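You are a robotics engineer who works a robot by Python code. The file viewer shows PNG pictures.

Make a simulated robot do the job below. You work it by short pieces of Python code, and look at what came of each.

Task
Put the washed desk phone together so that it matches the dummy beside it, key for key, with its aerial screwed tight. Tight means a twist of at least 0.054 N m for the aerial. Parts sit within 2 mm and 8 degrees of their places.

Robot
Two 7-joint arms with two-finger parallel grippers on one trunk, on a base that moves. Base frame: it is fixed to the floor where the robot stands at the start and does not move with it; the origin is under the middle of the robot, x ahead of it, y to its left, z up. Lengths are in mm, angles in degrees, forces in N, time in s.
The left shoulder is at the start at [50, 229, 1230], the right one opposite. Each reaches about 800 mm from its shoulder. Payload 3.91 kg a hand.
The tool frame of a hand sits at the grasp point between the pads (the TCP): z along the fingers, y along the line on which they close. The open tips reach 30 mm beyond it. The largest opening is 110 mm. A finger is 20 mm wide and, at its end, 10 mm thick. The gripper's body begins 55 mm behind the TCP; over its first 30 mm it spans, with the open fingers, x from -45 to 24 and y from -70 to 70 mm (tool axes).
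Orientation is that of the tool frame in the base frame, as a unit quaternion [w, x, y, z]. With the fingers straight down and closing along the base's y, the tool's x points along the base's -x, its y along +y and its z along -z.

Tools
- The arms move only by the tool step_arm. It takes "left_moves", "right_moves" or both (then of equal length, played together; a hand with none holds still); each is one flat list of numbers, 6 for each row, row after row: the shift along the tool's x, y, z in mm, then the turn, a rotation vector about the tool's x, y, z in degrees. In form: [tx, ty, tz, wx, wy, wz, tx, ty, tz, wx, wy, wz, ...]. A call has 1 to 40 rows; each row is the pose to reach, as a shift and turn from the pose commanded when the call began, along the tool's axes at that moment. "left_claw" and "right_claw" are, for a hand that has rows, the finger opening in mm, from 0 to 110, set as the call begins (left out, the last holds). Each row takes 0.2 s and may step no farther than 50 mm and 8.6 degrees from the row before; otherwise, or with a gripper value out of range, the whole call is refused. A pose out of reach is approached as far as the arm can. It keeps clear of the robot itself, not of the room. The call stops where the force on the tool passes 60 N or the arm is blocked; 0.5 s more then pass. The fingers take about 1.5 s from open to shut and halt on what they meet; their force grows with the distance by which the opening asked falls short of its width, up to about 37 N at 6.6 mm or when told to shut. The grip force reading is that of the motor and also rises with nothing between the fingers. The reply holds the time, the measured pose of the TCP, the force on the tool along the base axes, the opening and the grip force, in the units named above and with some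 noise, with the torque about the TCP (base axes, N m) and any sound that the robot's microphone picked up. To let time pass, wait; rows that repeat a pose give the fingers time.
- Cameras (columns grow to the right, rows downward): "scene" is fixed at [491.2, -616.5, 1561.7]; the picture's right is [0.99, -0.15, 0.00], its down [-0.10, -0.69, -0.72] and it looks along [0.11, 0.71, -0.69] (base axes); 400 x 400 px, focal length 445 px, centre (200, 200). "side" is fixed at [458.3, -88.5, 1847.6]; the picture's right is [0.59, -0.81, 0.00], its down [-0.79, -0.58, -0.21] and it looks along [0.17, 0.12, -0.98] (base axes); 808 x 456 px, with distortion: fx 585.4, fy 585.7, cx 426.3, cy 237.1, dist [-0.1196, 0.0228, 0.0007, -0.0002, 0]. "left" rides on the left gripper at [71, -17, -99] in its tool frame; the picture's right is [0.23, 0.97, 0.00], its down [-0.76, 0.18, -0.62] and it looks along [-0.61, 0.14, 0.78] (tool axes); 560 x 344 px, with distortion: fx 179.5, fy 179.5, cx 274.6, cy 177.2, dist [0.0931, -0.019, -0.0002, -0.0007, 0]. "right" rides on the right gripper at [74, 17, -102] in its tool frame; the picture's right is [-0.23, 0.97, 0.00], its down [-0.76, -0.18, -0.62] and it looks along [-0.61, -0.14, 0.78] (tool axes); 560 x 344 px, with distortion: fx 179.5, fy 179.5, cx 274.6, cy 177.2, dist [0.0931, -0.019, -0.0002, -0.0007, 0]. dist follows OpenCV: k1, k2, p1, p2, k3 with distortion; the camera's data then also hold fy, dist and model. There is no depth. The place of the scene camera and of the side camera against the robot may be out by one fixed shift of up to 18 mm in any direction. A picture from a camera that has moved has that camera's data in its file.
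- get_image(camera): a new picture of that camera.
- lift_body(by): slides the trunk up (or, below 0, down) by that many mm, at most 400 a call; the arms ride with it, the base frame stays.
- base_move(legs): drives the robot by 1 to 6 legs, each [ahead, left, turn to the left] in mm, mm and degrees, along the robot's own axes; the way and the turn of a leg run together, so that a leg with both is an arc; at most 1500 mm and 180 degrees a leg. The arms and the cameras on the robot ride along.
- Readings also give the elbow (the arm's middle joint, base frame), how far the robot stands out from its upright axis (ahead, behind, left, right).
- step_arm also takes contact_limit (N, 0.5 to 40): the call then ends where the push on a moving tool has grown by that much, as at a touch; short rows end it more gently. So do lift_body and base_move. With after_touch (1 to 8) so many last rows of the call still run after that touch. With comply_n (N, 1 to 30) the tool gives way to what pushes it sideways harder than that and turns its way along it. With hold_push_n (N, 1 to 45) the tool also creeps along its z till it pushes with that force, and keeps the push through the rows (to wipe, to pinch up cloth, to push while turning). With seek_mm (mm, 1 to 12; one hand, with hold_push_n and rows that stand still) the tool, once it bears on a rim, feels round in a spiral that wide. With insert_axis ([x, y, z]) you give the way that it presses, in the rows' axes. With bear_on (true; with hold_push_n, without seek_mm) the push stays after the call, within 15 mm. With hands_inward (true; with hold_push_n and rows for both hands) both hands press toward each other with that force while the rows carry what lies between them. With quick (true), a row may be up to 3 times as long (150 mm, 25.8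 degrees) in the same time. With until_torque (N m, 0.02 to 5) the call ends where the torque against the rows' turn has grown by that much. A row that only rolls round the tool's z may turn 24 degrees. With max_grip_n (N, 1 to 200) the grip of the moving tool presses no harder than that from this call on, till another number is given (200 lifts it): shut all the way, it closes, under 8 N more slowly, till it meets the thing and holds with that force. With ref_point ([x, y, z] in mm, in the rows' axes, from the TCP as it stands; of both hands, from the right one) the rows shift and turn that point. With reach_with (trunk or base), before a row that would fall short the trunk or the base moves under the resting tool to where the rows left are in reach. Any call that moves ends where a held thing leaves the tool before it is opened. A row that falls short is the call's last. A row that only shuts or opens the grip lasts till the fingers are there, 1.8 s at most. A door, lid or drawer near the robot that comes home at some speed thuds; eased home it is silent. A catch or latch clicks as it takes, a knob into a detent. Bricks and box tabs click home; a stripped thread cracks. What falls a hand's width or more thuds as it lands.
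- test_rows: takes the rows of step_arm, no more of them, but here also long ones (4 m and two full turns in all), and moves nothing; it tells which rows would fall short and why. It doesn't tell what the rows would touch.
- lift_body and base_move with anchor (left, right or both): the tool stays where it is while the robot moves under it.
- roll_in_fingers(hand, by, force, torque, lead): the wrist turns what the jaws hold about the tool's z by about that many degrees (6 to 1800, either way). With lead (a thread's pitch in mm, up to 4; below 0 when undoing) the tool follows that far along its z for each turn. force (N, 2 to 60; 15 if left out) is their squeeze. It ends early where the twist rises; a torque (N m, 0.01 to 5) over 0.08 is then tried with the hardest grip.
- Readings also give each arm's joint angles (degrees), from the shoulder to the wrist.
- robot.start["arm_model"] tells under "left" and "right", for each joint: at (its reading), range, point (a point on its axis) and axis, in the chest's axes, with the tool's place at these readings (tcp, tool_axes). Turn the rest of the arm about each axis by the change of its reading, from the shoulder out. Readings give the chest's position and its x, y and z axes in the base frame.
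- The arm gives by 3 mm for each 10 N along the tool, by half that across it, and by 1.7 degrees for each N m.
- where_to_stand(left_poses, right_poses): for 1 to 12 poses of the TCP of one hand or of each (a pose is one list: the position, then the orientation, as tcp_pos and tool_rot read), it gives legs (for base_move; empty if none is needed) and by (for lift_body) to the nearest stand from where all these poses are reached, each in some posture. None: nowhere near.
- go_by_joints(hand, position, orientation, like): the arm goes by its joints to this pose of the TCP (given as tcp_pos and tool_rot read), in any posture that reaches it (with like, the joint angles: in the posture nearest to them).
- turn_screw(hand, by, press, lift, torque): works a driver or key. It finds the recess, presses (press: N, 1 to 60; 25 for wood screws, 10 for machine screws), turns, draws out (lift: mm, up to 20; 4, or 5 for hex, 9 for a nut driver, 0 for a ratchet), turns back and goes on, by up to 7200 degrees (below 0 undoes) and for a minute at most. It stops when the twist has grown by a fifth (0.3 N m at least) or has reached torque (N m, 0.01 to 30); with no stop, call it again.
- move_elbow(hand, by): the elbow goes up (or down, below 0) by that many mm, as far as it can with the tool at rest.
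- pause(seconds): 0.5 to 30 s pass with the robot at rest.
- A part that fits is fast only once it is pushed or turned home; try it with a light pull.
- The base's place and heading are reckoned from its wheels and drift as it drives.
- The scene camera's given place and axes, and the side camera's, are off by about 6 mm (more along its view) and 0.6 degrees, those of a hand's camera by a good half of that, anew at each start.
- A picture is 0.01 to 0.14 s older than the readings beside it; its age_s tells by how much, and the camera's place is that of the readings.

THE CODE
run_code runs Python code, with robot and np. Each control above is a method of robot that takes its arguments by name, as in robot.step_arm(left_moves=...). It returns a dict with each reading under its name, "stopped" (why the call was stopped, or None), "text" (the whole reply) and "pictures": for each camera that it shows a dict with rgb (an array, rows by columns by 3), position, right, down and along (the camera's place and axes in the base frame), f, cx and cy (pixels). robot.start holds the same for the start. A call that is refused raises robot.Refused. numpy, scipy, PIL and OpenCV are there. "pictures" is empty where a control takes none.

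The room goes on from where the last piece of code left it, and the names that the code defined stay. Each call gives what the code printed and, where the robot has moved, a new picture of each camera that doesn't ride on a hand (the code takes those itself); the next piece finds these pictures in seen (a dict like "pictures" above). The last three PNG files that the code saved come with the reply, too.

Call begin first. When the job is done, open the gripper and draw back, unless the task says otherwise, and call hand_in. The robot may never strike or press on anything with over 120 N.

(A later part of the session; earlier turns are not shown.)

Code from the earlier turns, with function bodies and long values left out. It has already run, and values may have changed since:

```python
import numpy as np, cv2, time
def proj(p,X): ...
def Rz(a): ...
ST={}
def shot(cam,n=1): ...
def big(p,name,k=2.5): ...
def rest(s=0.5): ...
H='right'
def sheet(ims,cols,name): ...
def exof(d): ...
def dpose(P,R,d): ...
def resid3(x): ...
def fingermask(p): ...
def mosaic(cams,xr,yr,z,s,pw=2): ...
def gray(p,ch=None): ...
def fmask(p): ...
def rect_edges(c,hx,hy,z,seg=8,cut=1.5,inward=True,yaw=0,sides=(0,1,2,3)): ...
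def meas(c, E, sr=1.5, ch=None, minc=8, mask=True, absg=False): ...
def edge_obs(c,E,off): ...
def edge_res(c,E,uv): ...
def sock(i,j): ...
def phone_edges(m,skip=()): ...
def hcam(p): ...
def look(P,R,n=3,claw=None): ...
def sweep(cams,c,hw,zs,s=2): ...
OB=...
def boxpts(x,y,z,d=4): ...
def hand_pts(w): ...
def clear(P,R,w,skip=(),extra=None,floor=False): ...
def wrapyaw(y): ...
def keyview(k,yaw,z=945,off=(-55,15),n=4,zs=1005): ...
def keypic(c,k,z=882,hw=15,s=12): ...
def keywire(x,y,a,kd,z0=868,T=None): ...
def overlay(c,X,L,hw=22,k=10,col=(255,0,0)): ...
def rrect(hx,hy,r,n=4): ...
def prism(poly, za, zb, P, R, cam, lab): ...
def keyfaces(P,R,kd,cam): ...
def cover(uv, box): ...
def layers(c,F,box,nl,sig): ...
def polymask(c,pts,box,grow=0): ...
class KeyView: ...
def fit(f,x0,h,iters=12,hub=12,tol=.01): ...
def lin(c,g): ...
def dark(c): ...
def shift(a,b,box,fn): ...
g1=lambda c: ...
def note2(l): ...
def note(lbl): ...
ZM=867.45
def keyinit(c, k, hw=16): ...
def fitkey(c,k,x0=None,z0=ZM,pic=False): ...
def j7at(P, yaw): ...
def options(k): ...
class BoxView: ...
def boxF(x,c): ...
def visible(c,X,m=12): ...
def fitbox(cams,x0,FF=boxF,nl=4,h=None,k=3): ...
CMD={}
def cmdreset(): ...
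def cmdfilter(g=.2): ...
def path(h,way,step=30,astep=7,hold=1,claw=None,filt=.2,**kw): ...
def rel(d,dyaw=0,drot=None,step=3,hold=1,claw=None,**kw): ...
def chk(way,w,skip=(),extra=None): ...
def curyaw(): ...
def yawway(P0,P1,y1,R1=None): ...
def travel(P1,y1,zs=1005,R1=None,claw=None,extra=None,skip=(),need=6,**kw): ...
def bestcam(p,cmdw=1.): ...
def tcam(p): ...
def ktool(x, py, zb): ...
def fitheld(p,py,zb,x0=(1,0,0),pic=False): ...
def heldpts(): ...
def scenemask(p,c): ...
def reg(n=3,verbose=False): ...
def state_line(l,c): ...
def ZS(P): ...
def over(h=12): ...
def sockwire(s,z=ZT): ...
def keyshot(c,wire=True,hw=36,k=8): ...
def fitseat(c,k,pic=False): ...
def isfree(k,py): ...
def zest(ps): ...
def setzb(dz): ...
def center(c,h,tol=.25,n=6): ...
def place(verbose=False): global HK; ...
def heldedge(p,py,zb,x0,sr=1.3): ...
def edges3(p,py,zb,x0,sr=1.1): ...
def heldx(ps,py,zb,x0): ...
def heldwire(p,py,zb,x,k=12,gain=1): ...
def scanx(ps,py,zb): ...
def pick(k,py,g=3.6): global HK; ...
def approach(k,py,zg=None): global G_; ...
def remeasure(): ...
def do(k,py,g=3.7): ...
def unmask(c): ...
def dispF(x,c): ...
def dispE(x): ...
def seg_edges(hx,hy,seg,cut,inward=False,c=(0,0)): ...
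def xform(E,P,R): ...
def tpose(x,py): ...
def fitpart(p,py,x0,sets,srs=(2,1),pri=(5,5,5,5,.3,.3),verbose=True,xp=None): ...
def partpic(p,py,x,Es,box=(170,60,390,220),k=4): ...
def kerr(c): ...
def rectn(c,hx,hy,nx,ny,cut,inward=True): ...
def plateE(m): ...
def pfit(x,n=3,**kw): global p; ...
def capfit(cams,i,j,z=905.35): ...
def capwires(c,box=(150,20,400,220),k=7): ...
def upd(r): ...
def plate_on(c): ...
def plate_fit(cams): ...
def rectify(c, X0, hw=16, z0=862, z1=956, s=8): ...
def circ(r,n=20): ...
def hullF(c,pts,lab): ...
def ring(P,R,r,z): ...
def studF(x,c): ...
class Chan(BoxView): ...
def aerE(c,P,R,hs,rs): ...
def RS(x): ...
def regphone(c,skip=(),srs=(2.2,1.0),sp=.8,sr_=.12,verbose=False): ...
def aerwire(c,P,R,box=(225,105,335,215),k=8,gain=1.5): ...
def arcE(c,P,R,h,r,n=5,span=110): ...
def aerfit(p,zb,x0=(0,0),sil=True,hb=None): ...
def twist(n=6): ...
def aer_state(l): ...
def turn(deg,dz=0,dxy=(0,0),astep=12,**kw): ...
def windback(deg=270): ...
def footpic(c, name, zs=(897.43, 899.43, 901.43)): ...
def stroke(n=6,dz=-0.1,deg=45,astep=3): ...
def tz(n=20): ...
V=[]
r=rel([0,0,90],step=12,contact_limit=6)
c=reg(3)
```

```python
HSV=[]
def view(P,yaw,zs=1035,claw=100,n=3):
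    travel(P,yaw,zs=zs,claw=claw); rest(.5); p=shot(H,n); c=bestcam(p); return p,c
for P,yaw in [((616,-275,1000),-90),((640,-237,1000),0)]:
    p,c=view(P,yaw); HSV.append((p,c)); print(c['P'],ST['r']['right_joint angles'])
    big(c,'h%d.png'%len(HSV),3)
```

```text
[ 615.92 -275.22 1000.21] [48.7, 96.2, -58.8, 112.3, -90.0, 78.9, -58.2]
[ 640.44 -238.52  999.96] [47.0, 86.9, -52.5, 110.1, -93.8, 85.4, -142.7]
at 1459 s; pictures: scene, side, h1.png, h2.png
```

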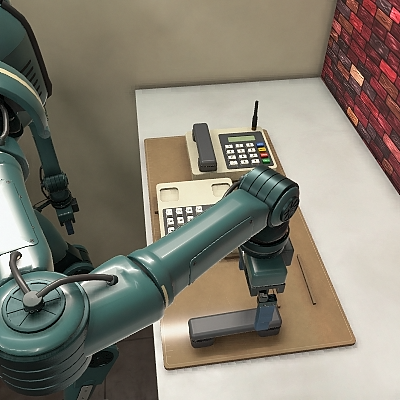

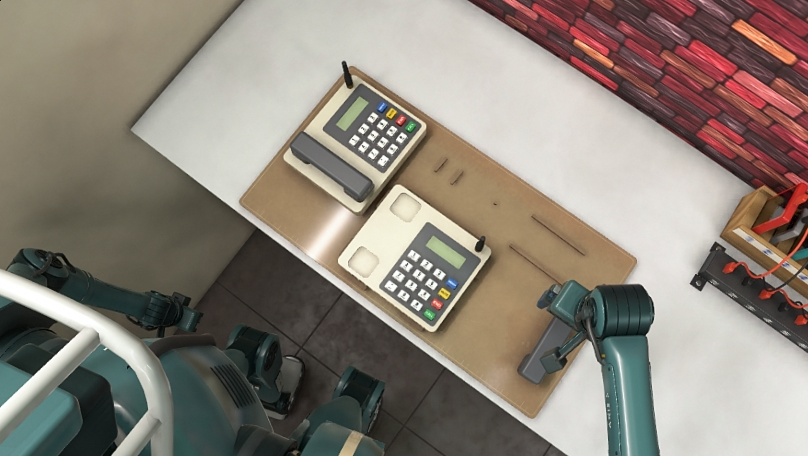

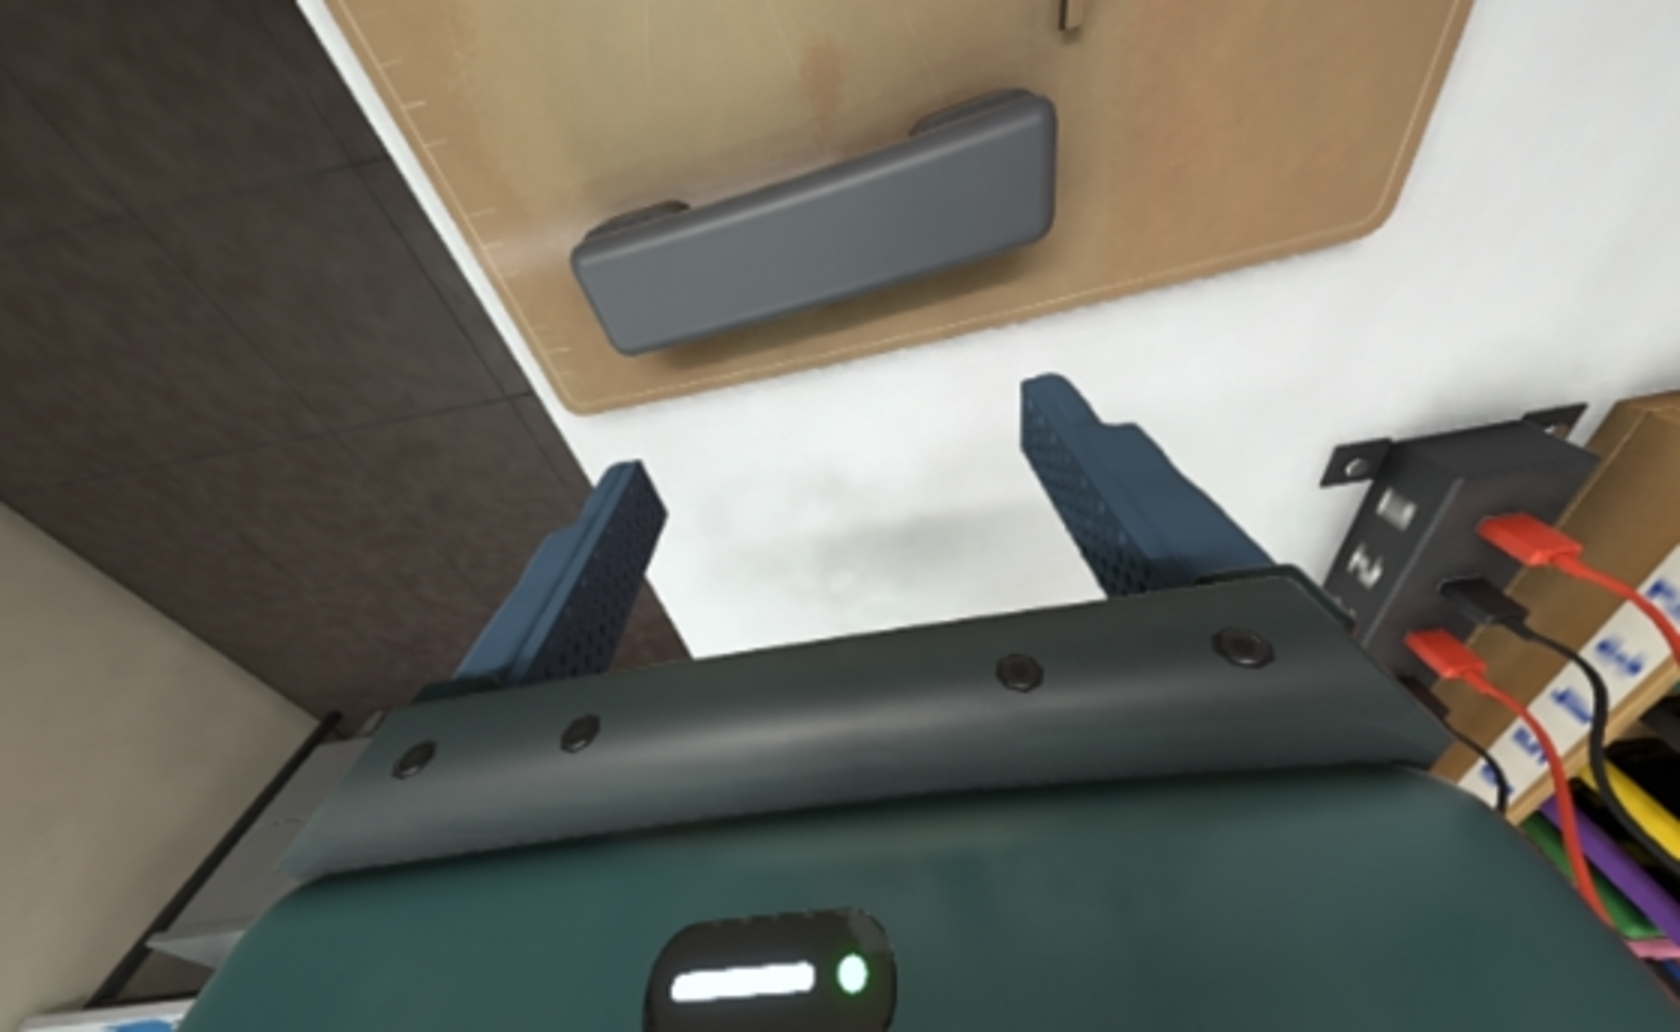

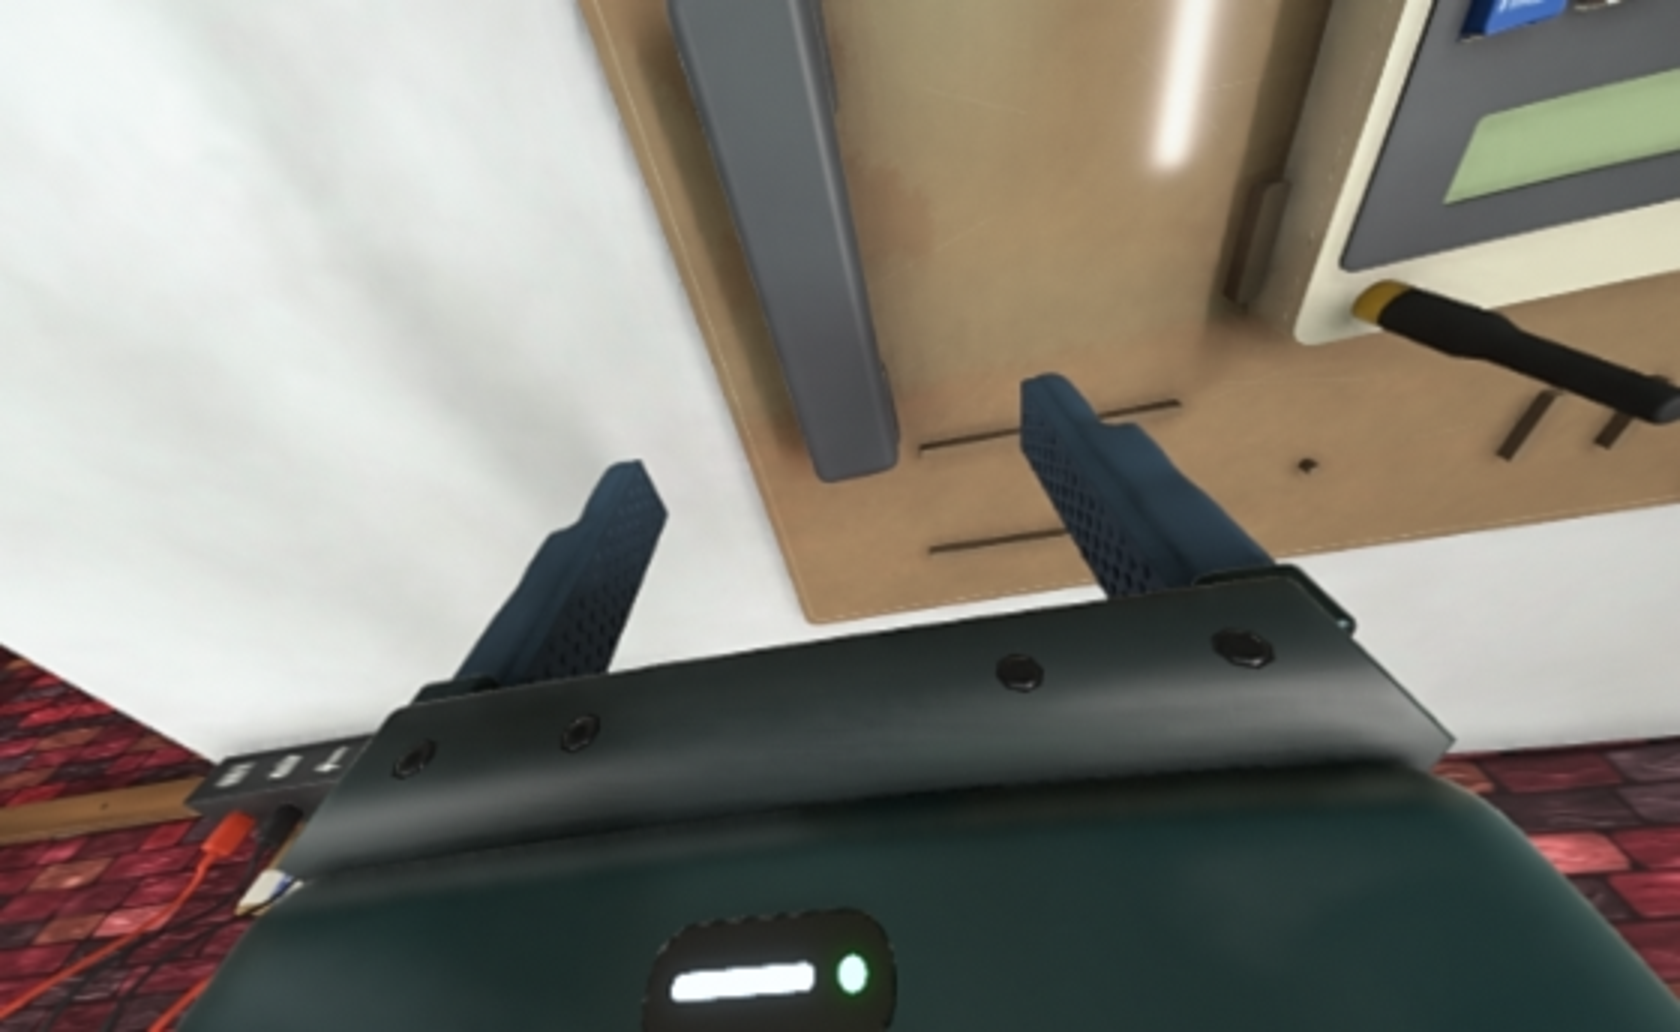

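```python
for P,yaw in [((560,-237,985),0),((600,-190,975),-90),((670,-237,985),-180)]:
    p,c=view(P,yaw,zs=1000); HSV.append((p,c)); print(c['P'],ST['r']['right_joint angles'])
    big(c,'h%d.png'%len(HSV),3)
```

```text
[ 560.82 -237.16  985.03] [45.9, 101.0, -61.4, 126.8, -92.7, 73.3, -137.1]
[ 600.27 -190.01  975.  ] [44.4, 85.7, -54.8, 121.1, -98.0, 83.0, -40.4]
[ 670.64 -237.76  985.19] [47.0, 80.6, -51.7, 102.8, -97.2, 87.0, 34.9]
at 1471 s; pictures: scene, side, h3.png, h4.png, h5.png
```

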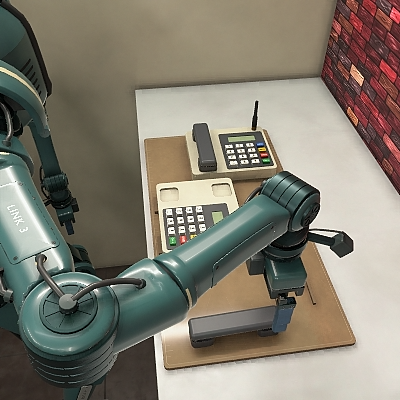

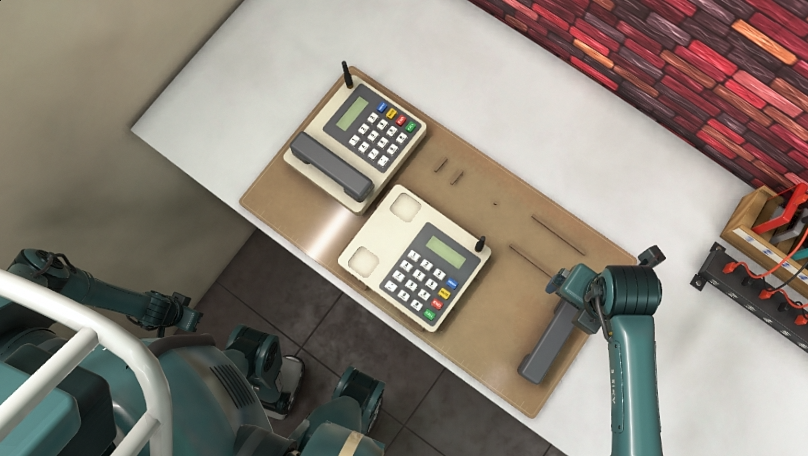

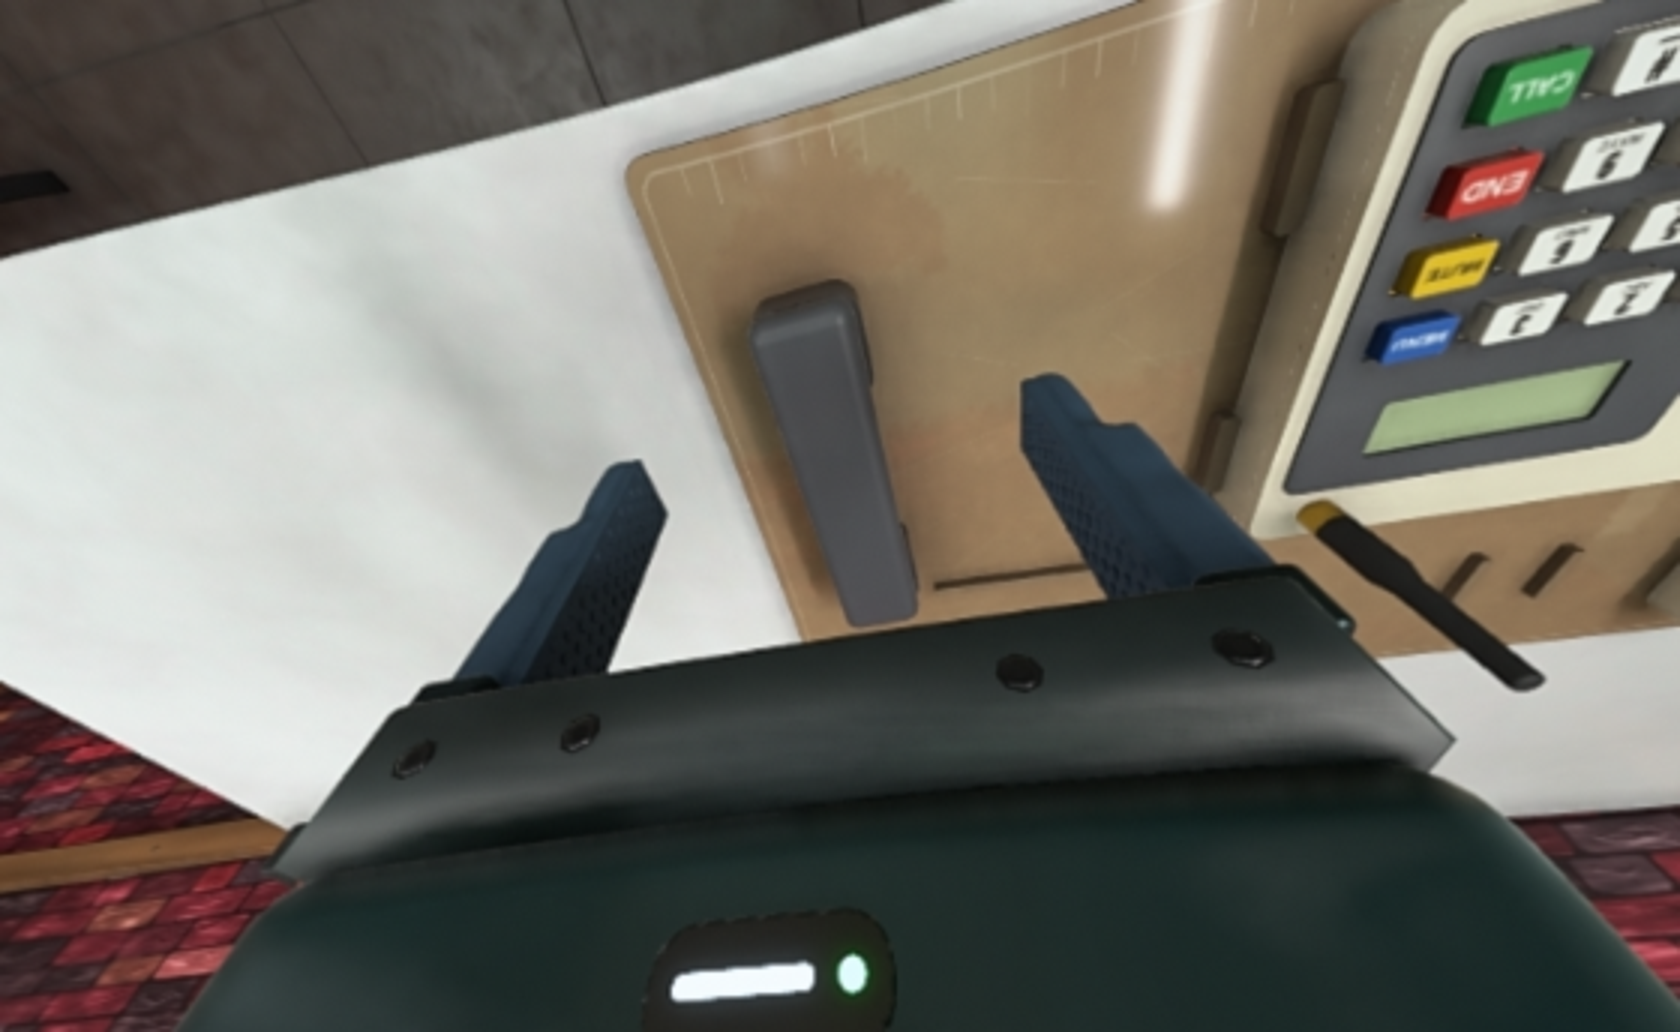

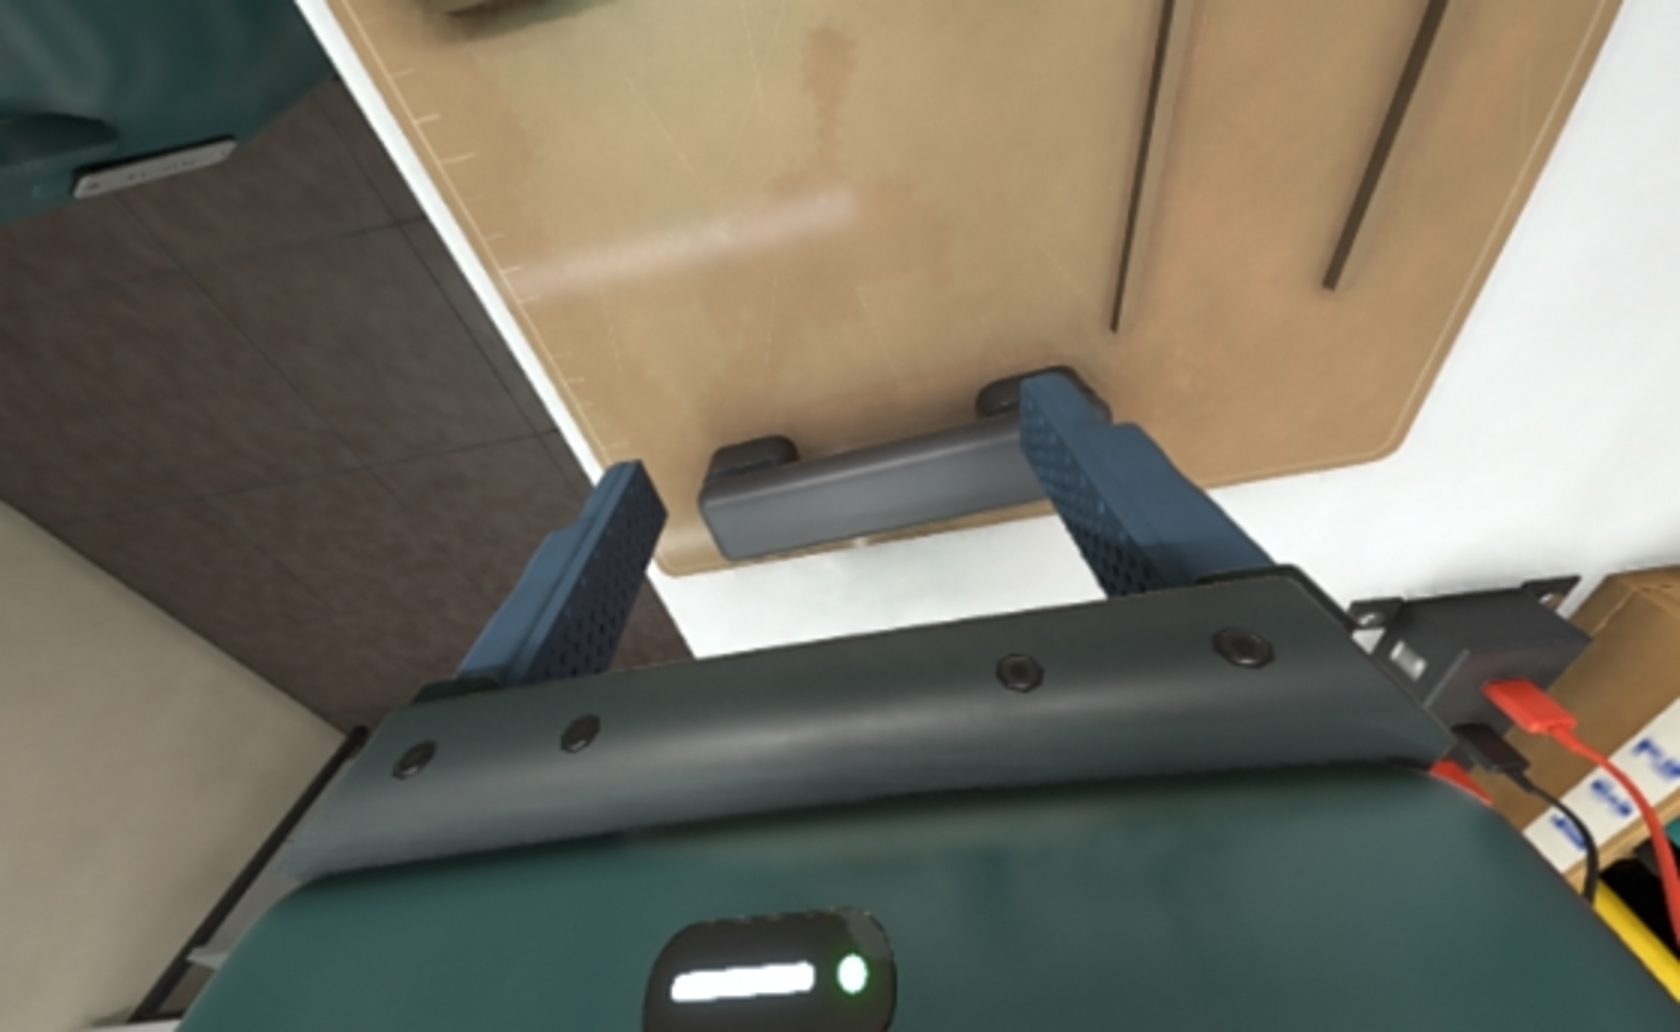

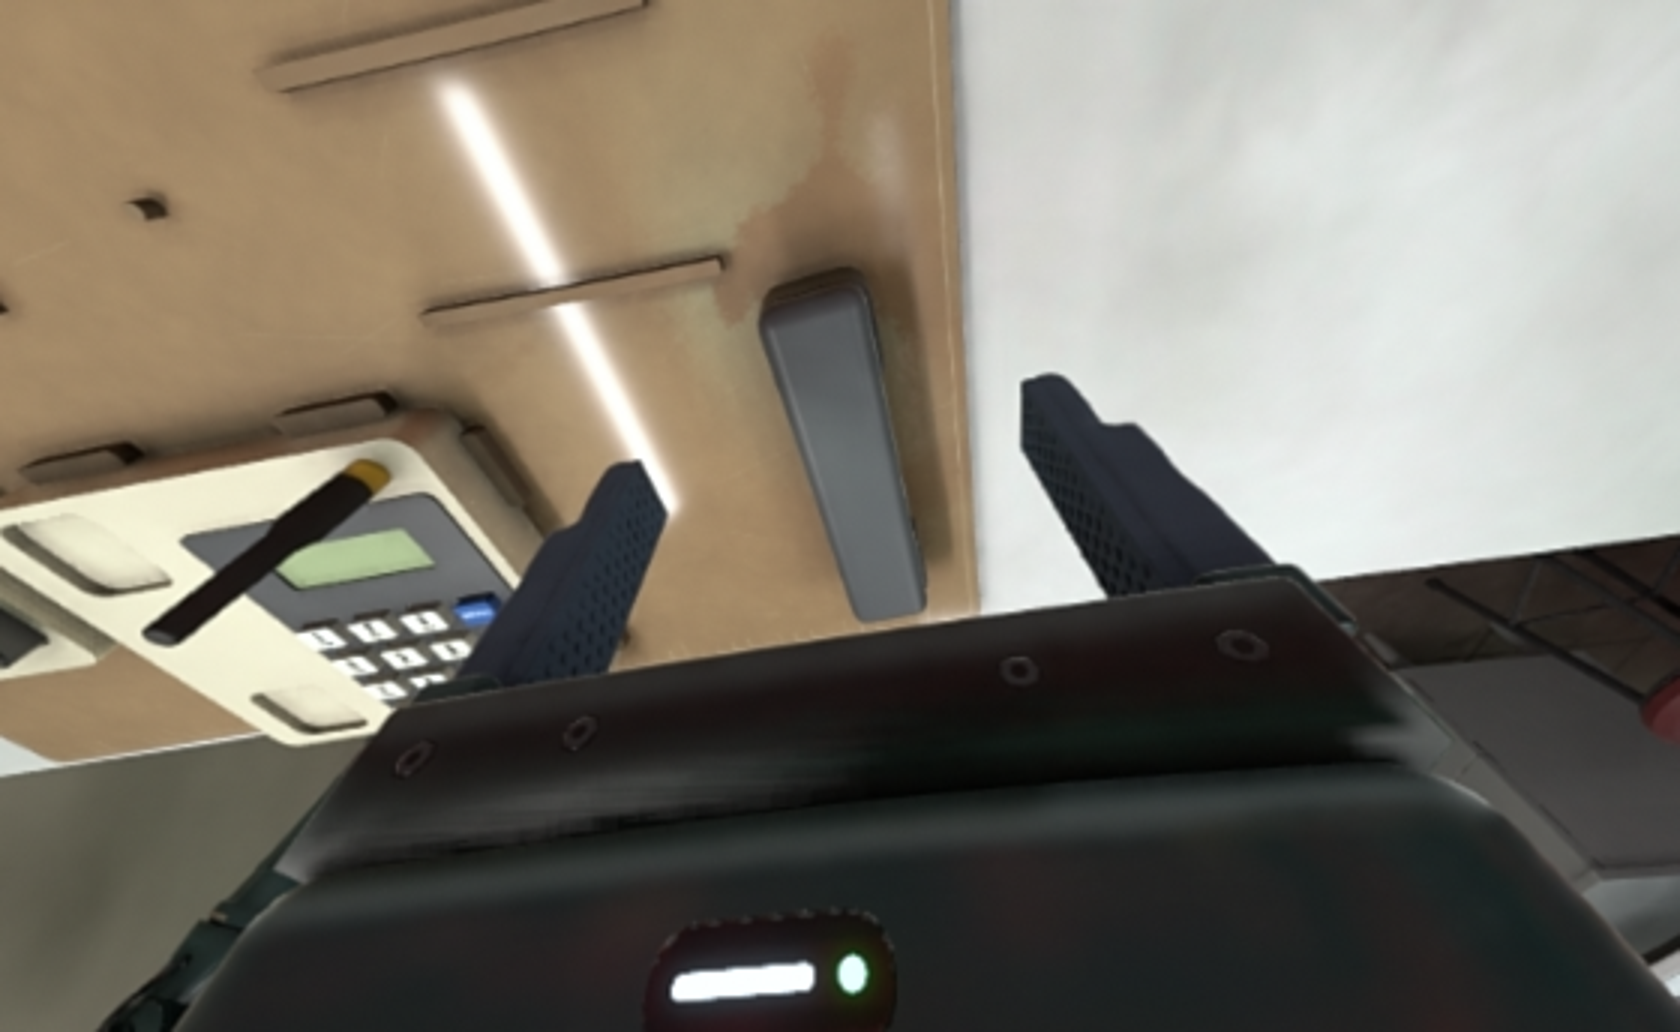

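```python
for P,yaw in [((616,-262,975),-255),((616,-225,975),-90)]:
    p,c=view(P,yaw,zs=1000); HSV.append((p,c)); print(c['P'],ST['r']['right_joint angles'])
    big(c,'h%d.png'%len(HSV),3)
print(HSV[0][1].keys())
```

```text
[ 615.77 -261.48  974.87] [40.7, 93.8, -54.1, 113.1, -92.7, 76.6, 110.6]
[ 616.96 -224.83  975.29] [37.8, 88.5, -48.4, 115.7, -95.8, 80.9, -47.7]
dict_keys(['position', 'right', 'down', 'along', 'f', 'cx', 'cy', 'fy', 'dist', 'model', 'age_s', 'rgb', 'f32', 'tcp', 'R', 'w', 'q', 'cam', 'P', 'Rt'])
at 1482 s; pictures: scene, side, h6.png, h7.png
```

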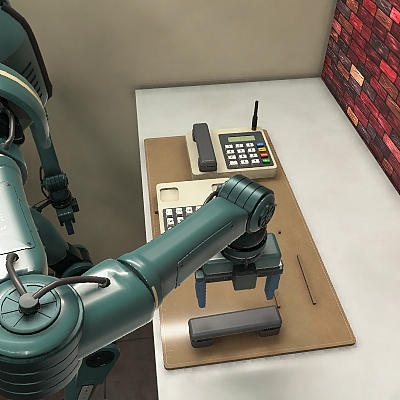

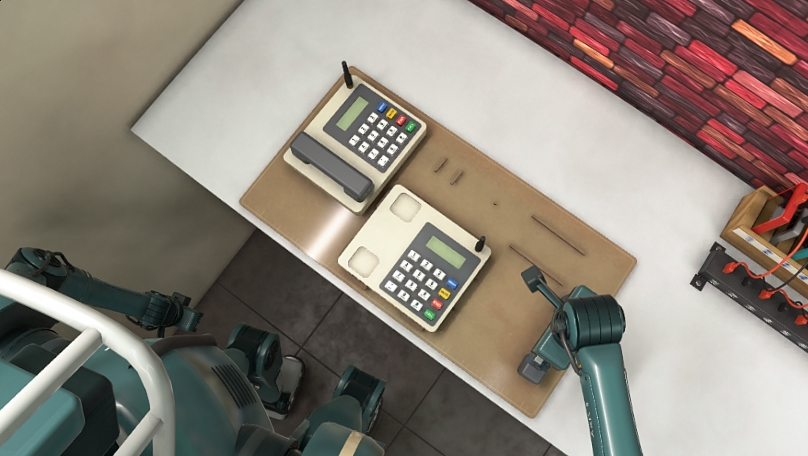

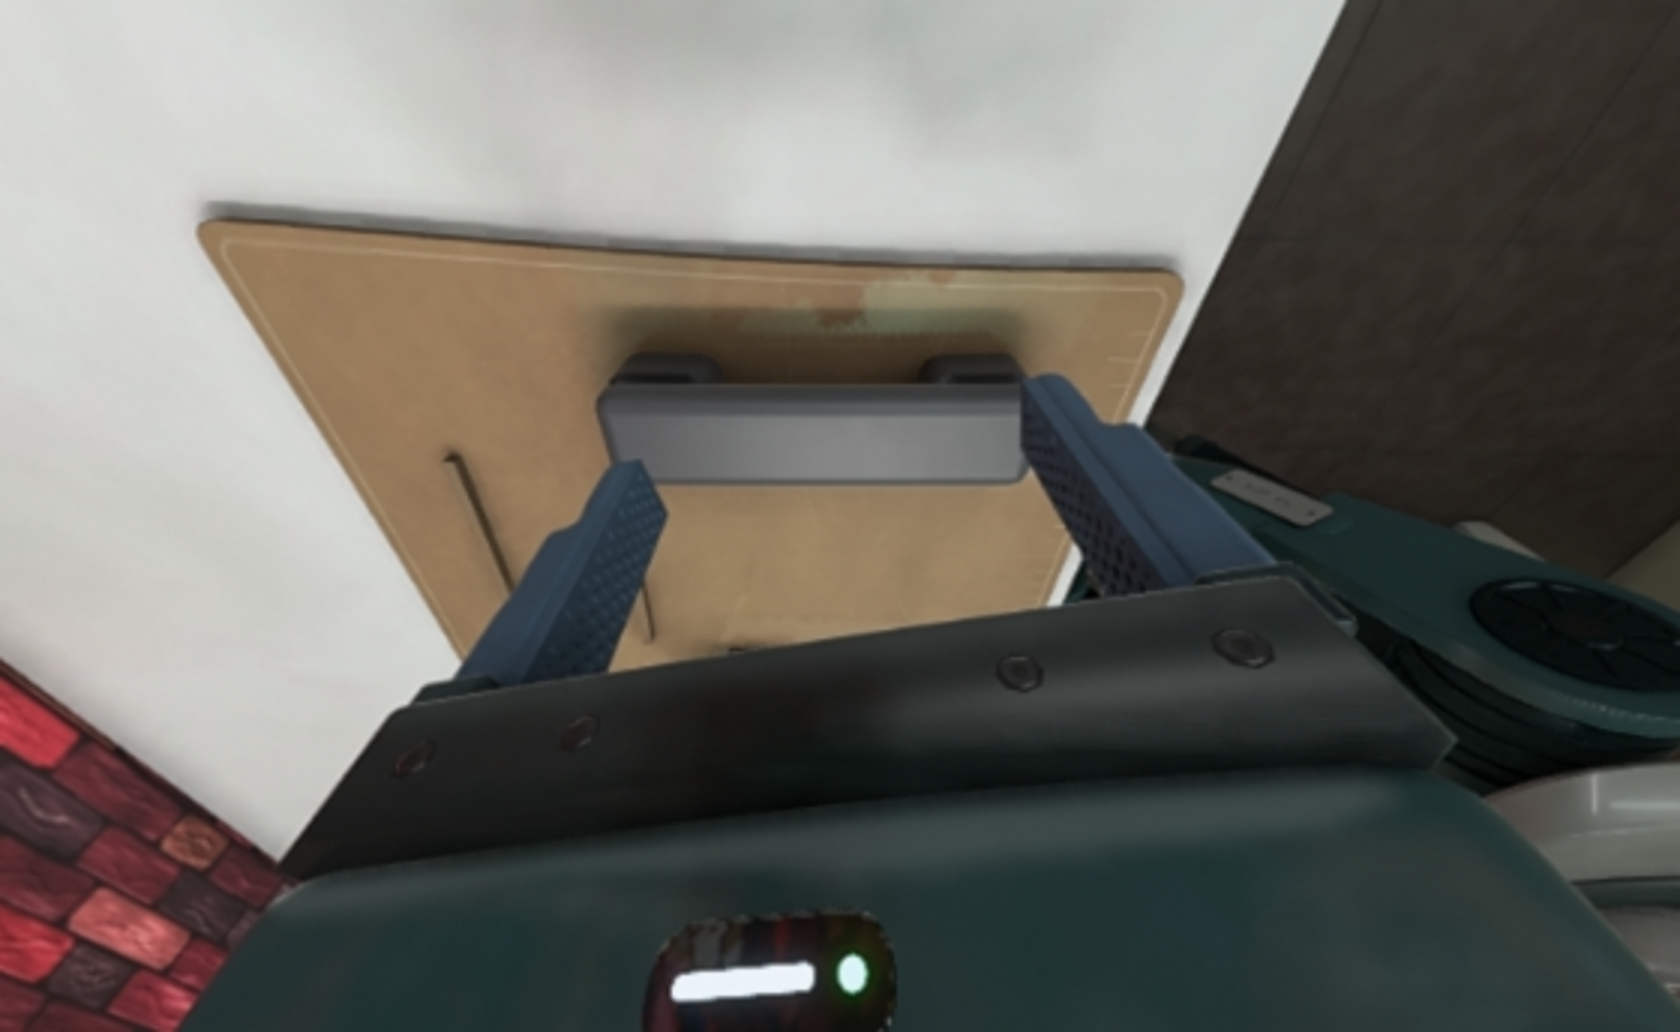

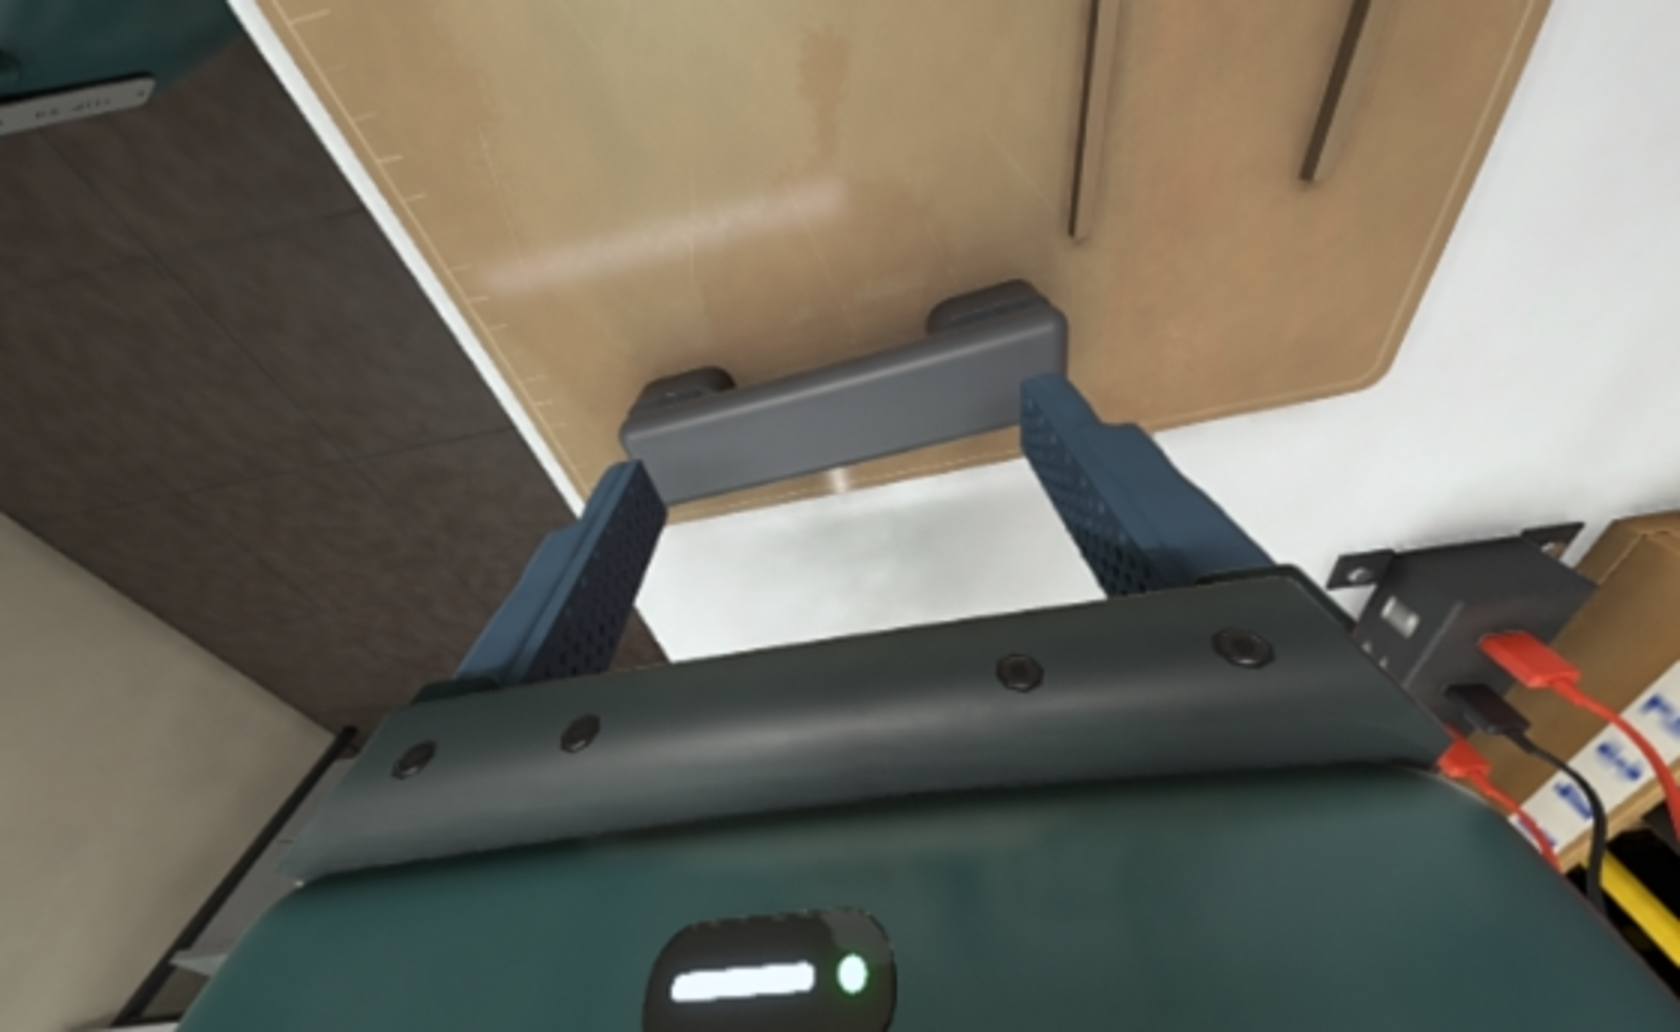

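```python
from scipy.optimize import least_squares
from scipy.spatial import ConvexHull
from scipy.ndimage import map_coordinates
def rbox(cx,hx,hy,z0,z1,rp,re,na=7,ne=5):
    pts=[]
    for zz,sg in ((z0+re,-1),(z1-re,1)):
        for e in np.linspace(0,np.pi/2,ne):
            rr=rp-re+re*np.cos(e); z=zz+sg*re*np.sin(e)
            for q,(sx,sy) in enumerate(((1,1),(-1,1),(-1,-1),(1,-1))):
                a=np.linspace(0,np.pi/2,na)+q*np.pi/2
                pts.append(np.c_[cx+sx*(hx-rp)+rr*np.cos(a),sy*(hy-rp)+rr*np.sin(a),np.full(na,z)])
    return np.vstack(pts)
HSN=['hl','hw','z0','z1','r','dc','cx','cy','zc','rc','re']
HS0=np.array([77,18,24,44,6,57.9,19,20,22,8,3.])
def hsparts(s):
    hl,hw,z0,z1,r,dc,cx,cy,zc,rc,re=s
    return [rbox(0,hl,hw,z0,z1,r,r),rbox(dc,cx,cy,0,zc,rc,re),rbox(-dc,cx,cy,0,zc,rc,re)]
def ncoord(c,X):
    d=X-c['position']; z=d@c['along']; return np.c_[d@c['right']/z,d@c['down']/z]
def n2px(c,n): return proj(c,c['position']+100*(c['along']+n[:,:1]*c['right']+n[:,1:]*c['down']))
def hulls(c,parts,P,R):
    out=[]
    for X in parts:
        n=ncoord(c,X@R.T+P); h=ConvexHull(n); out.append((n[h.vertices],h.equations))
    return out
def sdist(hs,n): return np.min([(n@e[:,:2].T+e[:,2]).max(1) for v,e in hs],0)
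def siledges(c,hs,sr=4,mask=None,step=2.5,ch=0,minc=5):
    g=cv2.GaussianBlur(c['f32'][...,ch].astype(np.float32),(0,0),.5); m=fingermask(c) if mask is None else mask; out=[]; f=c['f']
    for v,e in hs:
        v2=np.vstack([v,v[:1]]); L=np.r_[0,np.cumsum(np.linalg.norm(np.diff(v2,axis=0),axis=1))]
        t=np.arange(0,L[-1],step/f); q=np.c_[np.interp(t,L,v2[:,0]),np.interp(t,L,v2[:,1])]
        nn=e[(q@e[:,:2].T+e[:,2]).argmax(1),:2]; keep=sdist(hs,q+nn*2/f)>1.5/f; q,nn=q[keep],nn[keep]
        if not len(q): continue
        ts=np.arange(-sr,sr+.01,.2); N=q[:,None]+nn[:,None]*ts[None,:,None]/f
        uv=n2px(c,N.reshape(-1,2)).reshape(len(q),-1,2)
        ok=((uv[...,0]>2)&(uv[...,0]<557)&(uv[...,1]>2)&(uv[...,1]<341)).all(1)
        ok&=m[np.clip(uv[...,1]+.5,0,343).astype(int),np.clip(uv[...,0]+.5,0,559).astype(int)].all(1)
        val=map_coordinates(g,[uv[...,1],uv[...,0]],order=3,mode='nearest'); d=(val[:,4:]-val[:,:-4])/.8; k=d.argmax(1); i=np.arange(len(q))
        ok&=(k>0)&(k<d.shape[1]-1)&(d[i,k]>minc); k=np.clip(k,1,d.shape[1]-2)
        a,b,cc=d[i,k-1],d[i,k],d[i,k+1]; off=ts[2:-2][k]+.2*.5*(a-cc)/np.minimum(a-2*b+cc,-1e-9)
        out.append((q+nn*off[:,None]/f)[ok])
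    return np.vstack(out) if out else np.zeros((0,2))
def shifted(c,d): q=dict(c); q['position']=c['position']+d; return q
cams=[c for p,c in HSV]; nC=len(cams)
x=np.r_[616,-237,2,HS0,np.zeros(3*nC)]
def mdl(x): return hsparts(x[3:14]),np.array([x[0],x[1],ZM]),Rz(x[2])
for sr in (7,4,2.5,2):
    parts,P,R=mdl(x); E=[siledges(c,hulls(shifted(c,x[14+3*i:17+3*i]),parts,P,R),sr) for i,c in enumerate(cams)]
    def res(x):
        parts,P,R=mdl(x)
        return np.concatenate([sdist(hulls(shifted(c,x[14+3*i:17+3*i]),parts,P,R),E[i])*179.5/.4*.5 for i,c in enumerate(cams)]+[(x[3:14]-HS0)/[5,5,5,5,2,1,2,2,3,2,1],x[14:]/.4])
    o=least_squares(res,x,loss='soft_l1',max_nfev=15,diff_step=None); x=o.x
    print(sr,[len(e) for e in E],x[:3],dict(zip(HSN,x[3:14].round(1))),np.std(o.fun))
print(x[14:].reshape(-1,3))
HSX=x.copy()
def hsdraw(c,parts,P,R,k=4,pad=15):
    hs=hulls(c,parts,P,R); uvs=[]
    for v,e in hs:
        v2=np.vstack([v,v[:1]]); L=np.r_[0,np.cumsum(np.linalg.norm(np.diff(v2,axis=0),axis=1))]; t=np.arange(0,L[-1],2/179.5)
        q=np.c_[np.interp(t,L,v2[:,0]),np.interp(t,L,v2[:,1])]; uvs.append(n2px(c,q[sdist(hs,q)>-1e-4]))
    uv=np.vstack(uvs); lo=np.maximum(uv.min(0)-pad,0).astype(int); hi=np.minimum(uv.max(0)+pad,[560,344]).astype(int)
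    im=cv2.resize(c['rgb'][lo[1]:hi[1],lo[0]:hi[0]],None,fx=k,fy=k,interpolation=cv2.INTER_CUBIC).copy()
    for u,v in (uv-lo+.5)*k: cv2.circle(im,(int(u),int(v)),1,(255,0,0),-1)
    return im
parts,P,R=mdl(x); ims=[hsdraw(shifted(c,x[14+3*i:17+3*i]),parts,P,R,3) for i,c in enumerate(cams)]
def padsheet(ims,cols,name):
    h=max(i.shape[0] for i in ims); w=max(i.shape[1] for i in ims)
    sheet([np.pad(i,((0,h-i.shape[0]),(0,w-i.shape[1]),(0,0))) for i in ims],cols,name)
padsheet(ims,3,'hs.png')
```

```text
7 [121, 115, 98, 101, 100, 107, 118] [ 617.41 -238.67    2.25] {'hl': np.float64(77.2), 'hw': np.float64(18.1), 'z0': np.float64(19.8), 'z1': np.float64(38.9), 'r': np.float64(5.9), 'dc': np.float64(57.8), 'cx': np.float64(20.1), 'cy': np.float64(20.6), 'zc': np.float64(20.8), 'rc': np.float64(9.2), 're': np.float64(0.8)} 1.5784100842267665
4 [118, 139, 109, 104, 117, 112, 120] [ 617.41 -238.75    2.19] {'hl': np.float64(77.7), 'hw': np.float64(18.2), 'z0': np.float64(19.5), 'z1': np.float64(37.9), 'r': np.float64(6.2), 'dc': np.float64(57.9), 'cx': np.float64(20.0), 'cy': np.float64(20.7), 'zc': np.float64(19.9), 'rc': np.float64(9.2), 're': np.float64(0.4)} 0.7363845507876193
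2.5 [115, 139, 112, 90, 119, 114, 124] [ 617.34 -238.84    2.21] {'hl': np.float64(77.8), 'hw': np.float64(18.3), 'z0': np.float64(20.1), 'z1': np.float64(37.6), 'r': np.float64(6.1), 'dc': np.float64(57.9), 'cx': np.float64(20.0), 'cy': np.float64(20.7), 'zc': np.float64(19.9), 'rc': np.float64(9.2), 're': np.float64(1.0)} 0.5341058016726051
2 [115, 140, 111, 90, 118, 112, 122] [ 617.32 -238.87    2.21] {'hl': np.float64(78.1), 'hw': np.float64(18.4), 'z0': np.float64(20.4), 'z1': np.float64(37.1), 'r': np.float64(6.3), 'dc': np.float64(57.9), 'cx': np.float64(20.1), 'cy': np.float64(20.8), 'zc': np.float64(19.8), 'rc': np.float64(9.3), 're': np.float64(1.2)} 0.36935215267653154
[[-0.02 -0.37  0.01]
 [ 0.04 -0.36  0.11]
 [-0.06  1.07  0.06]
 [ 0.58 -0.13 -0.02]
 [-0.33 -0.24 -0.02]
 [-0.34  0.57  0.17]
 [ 0.27  0.17 -0.  ]]
at 1482 s; pictures: hs.png
```

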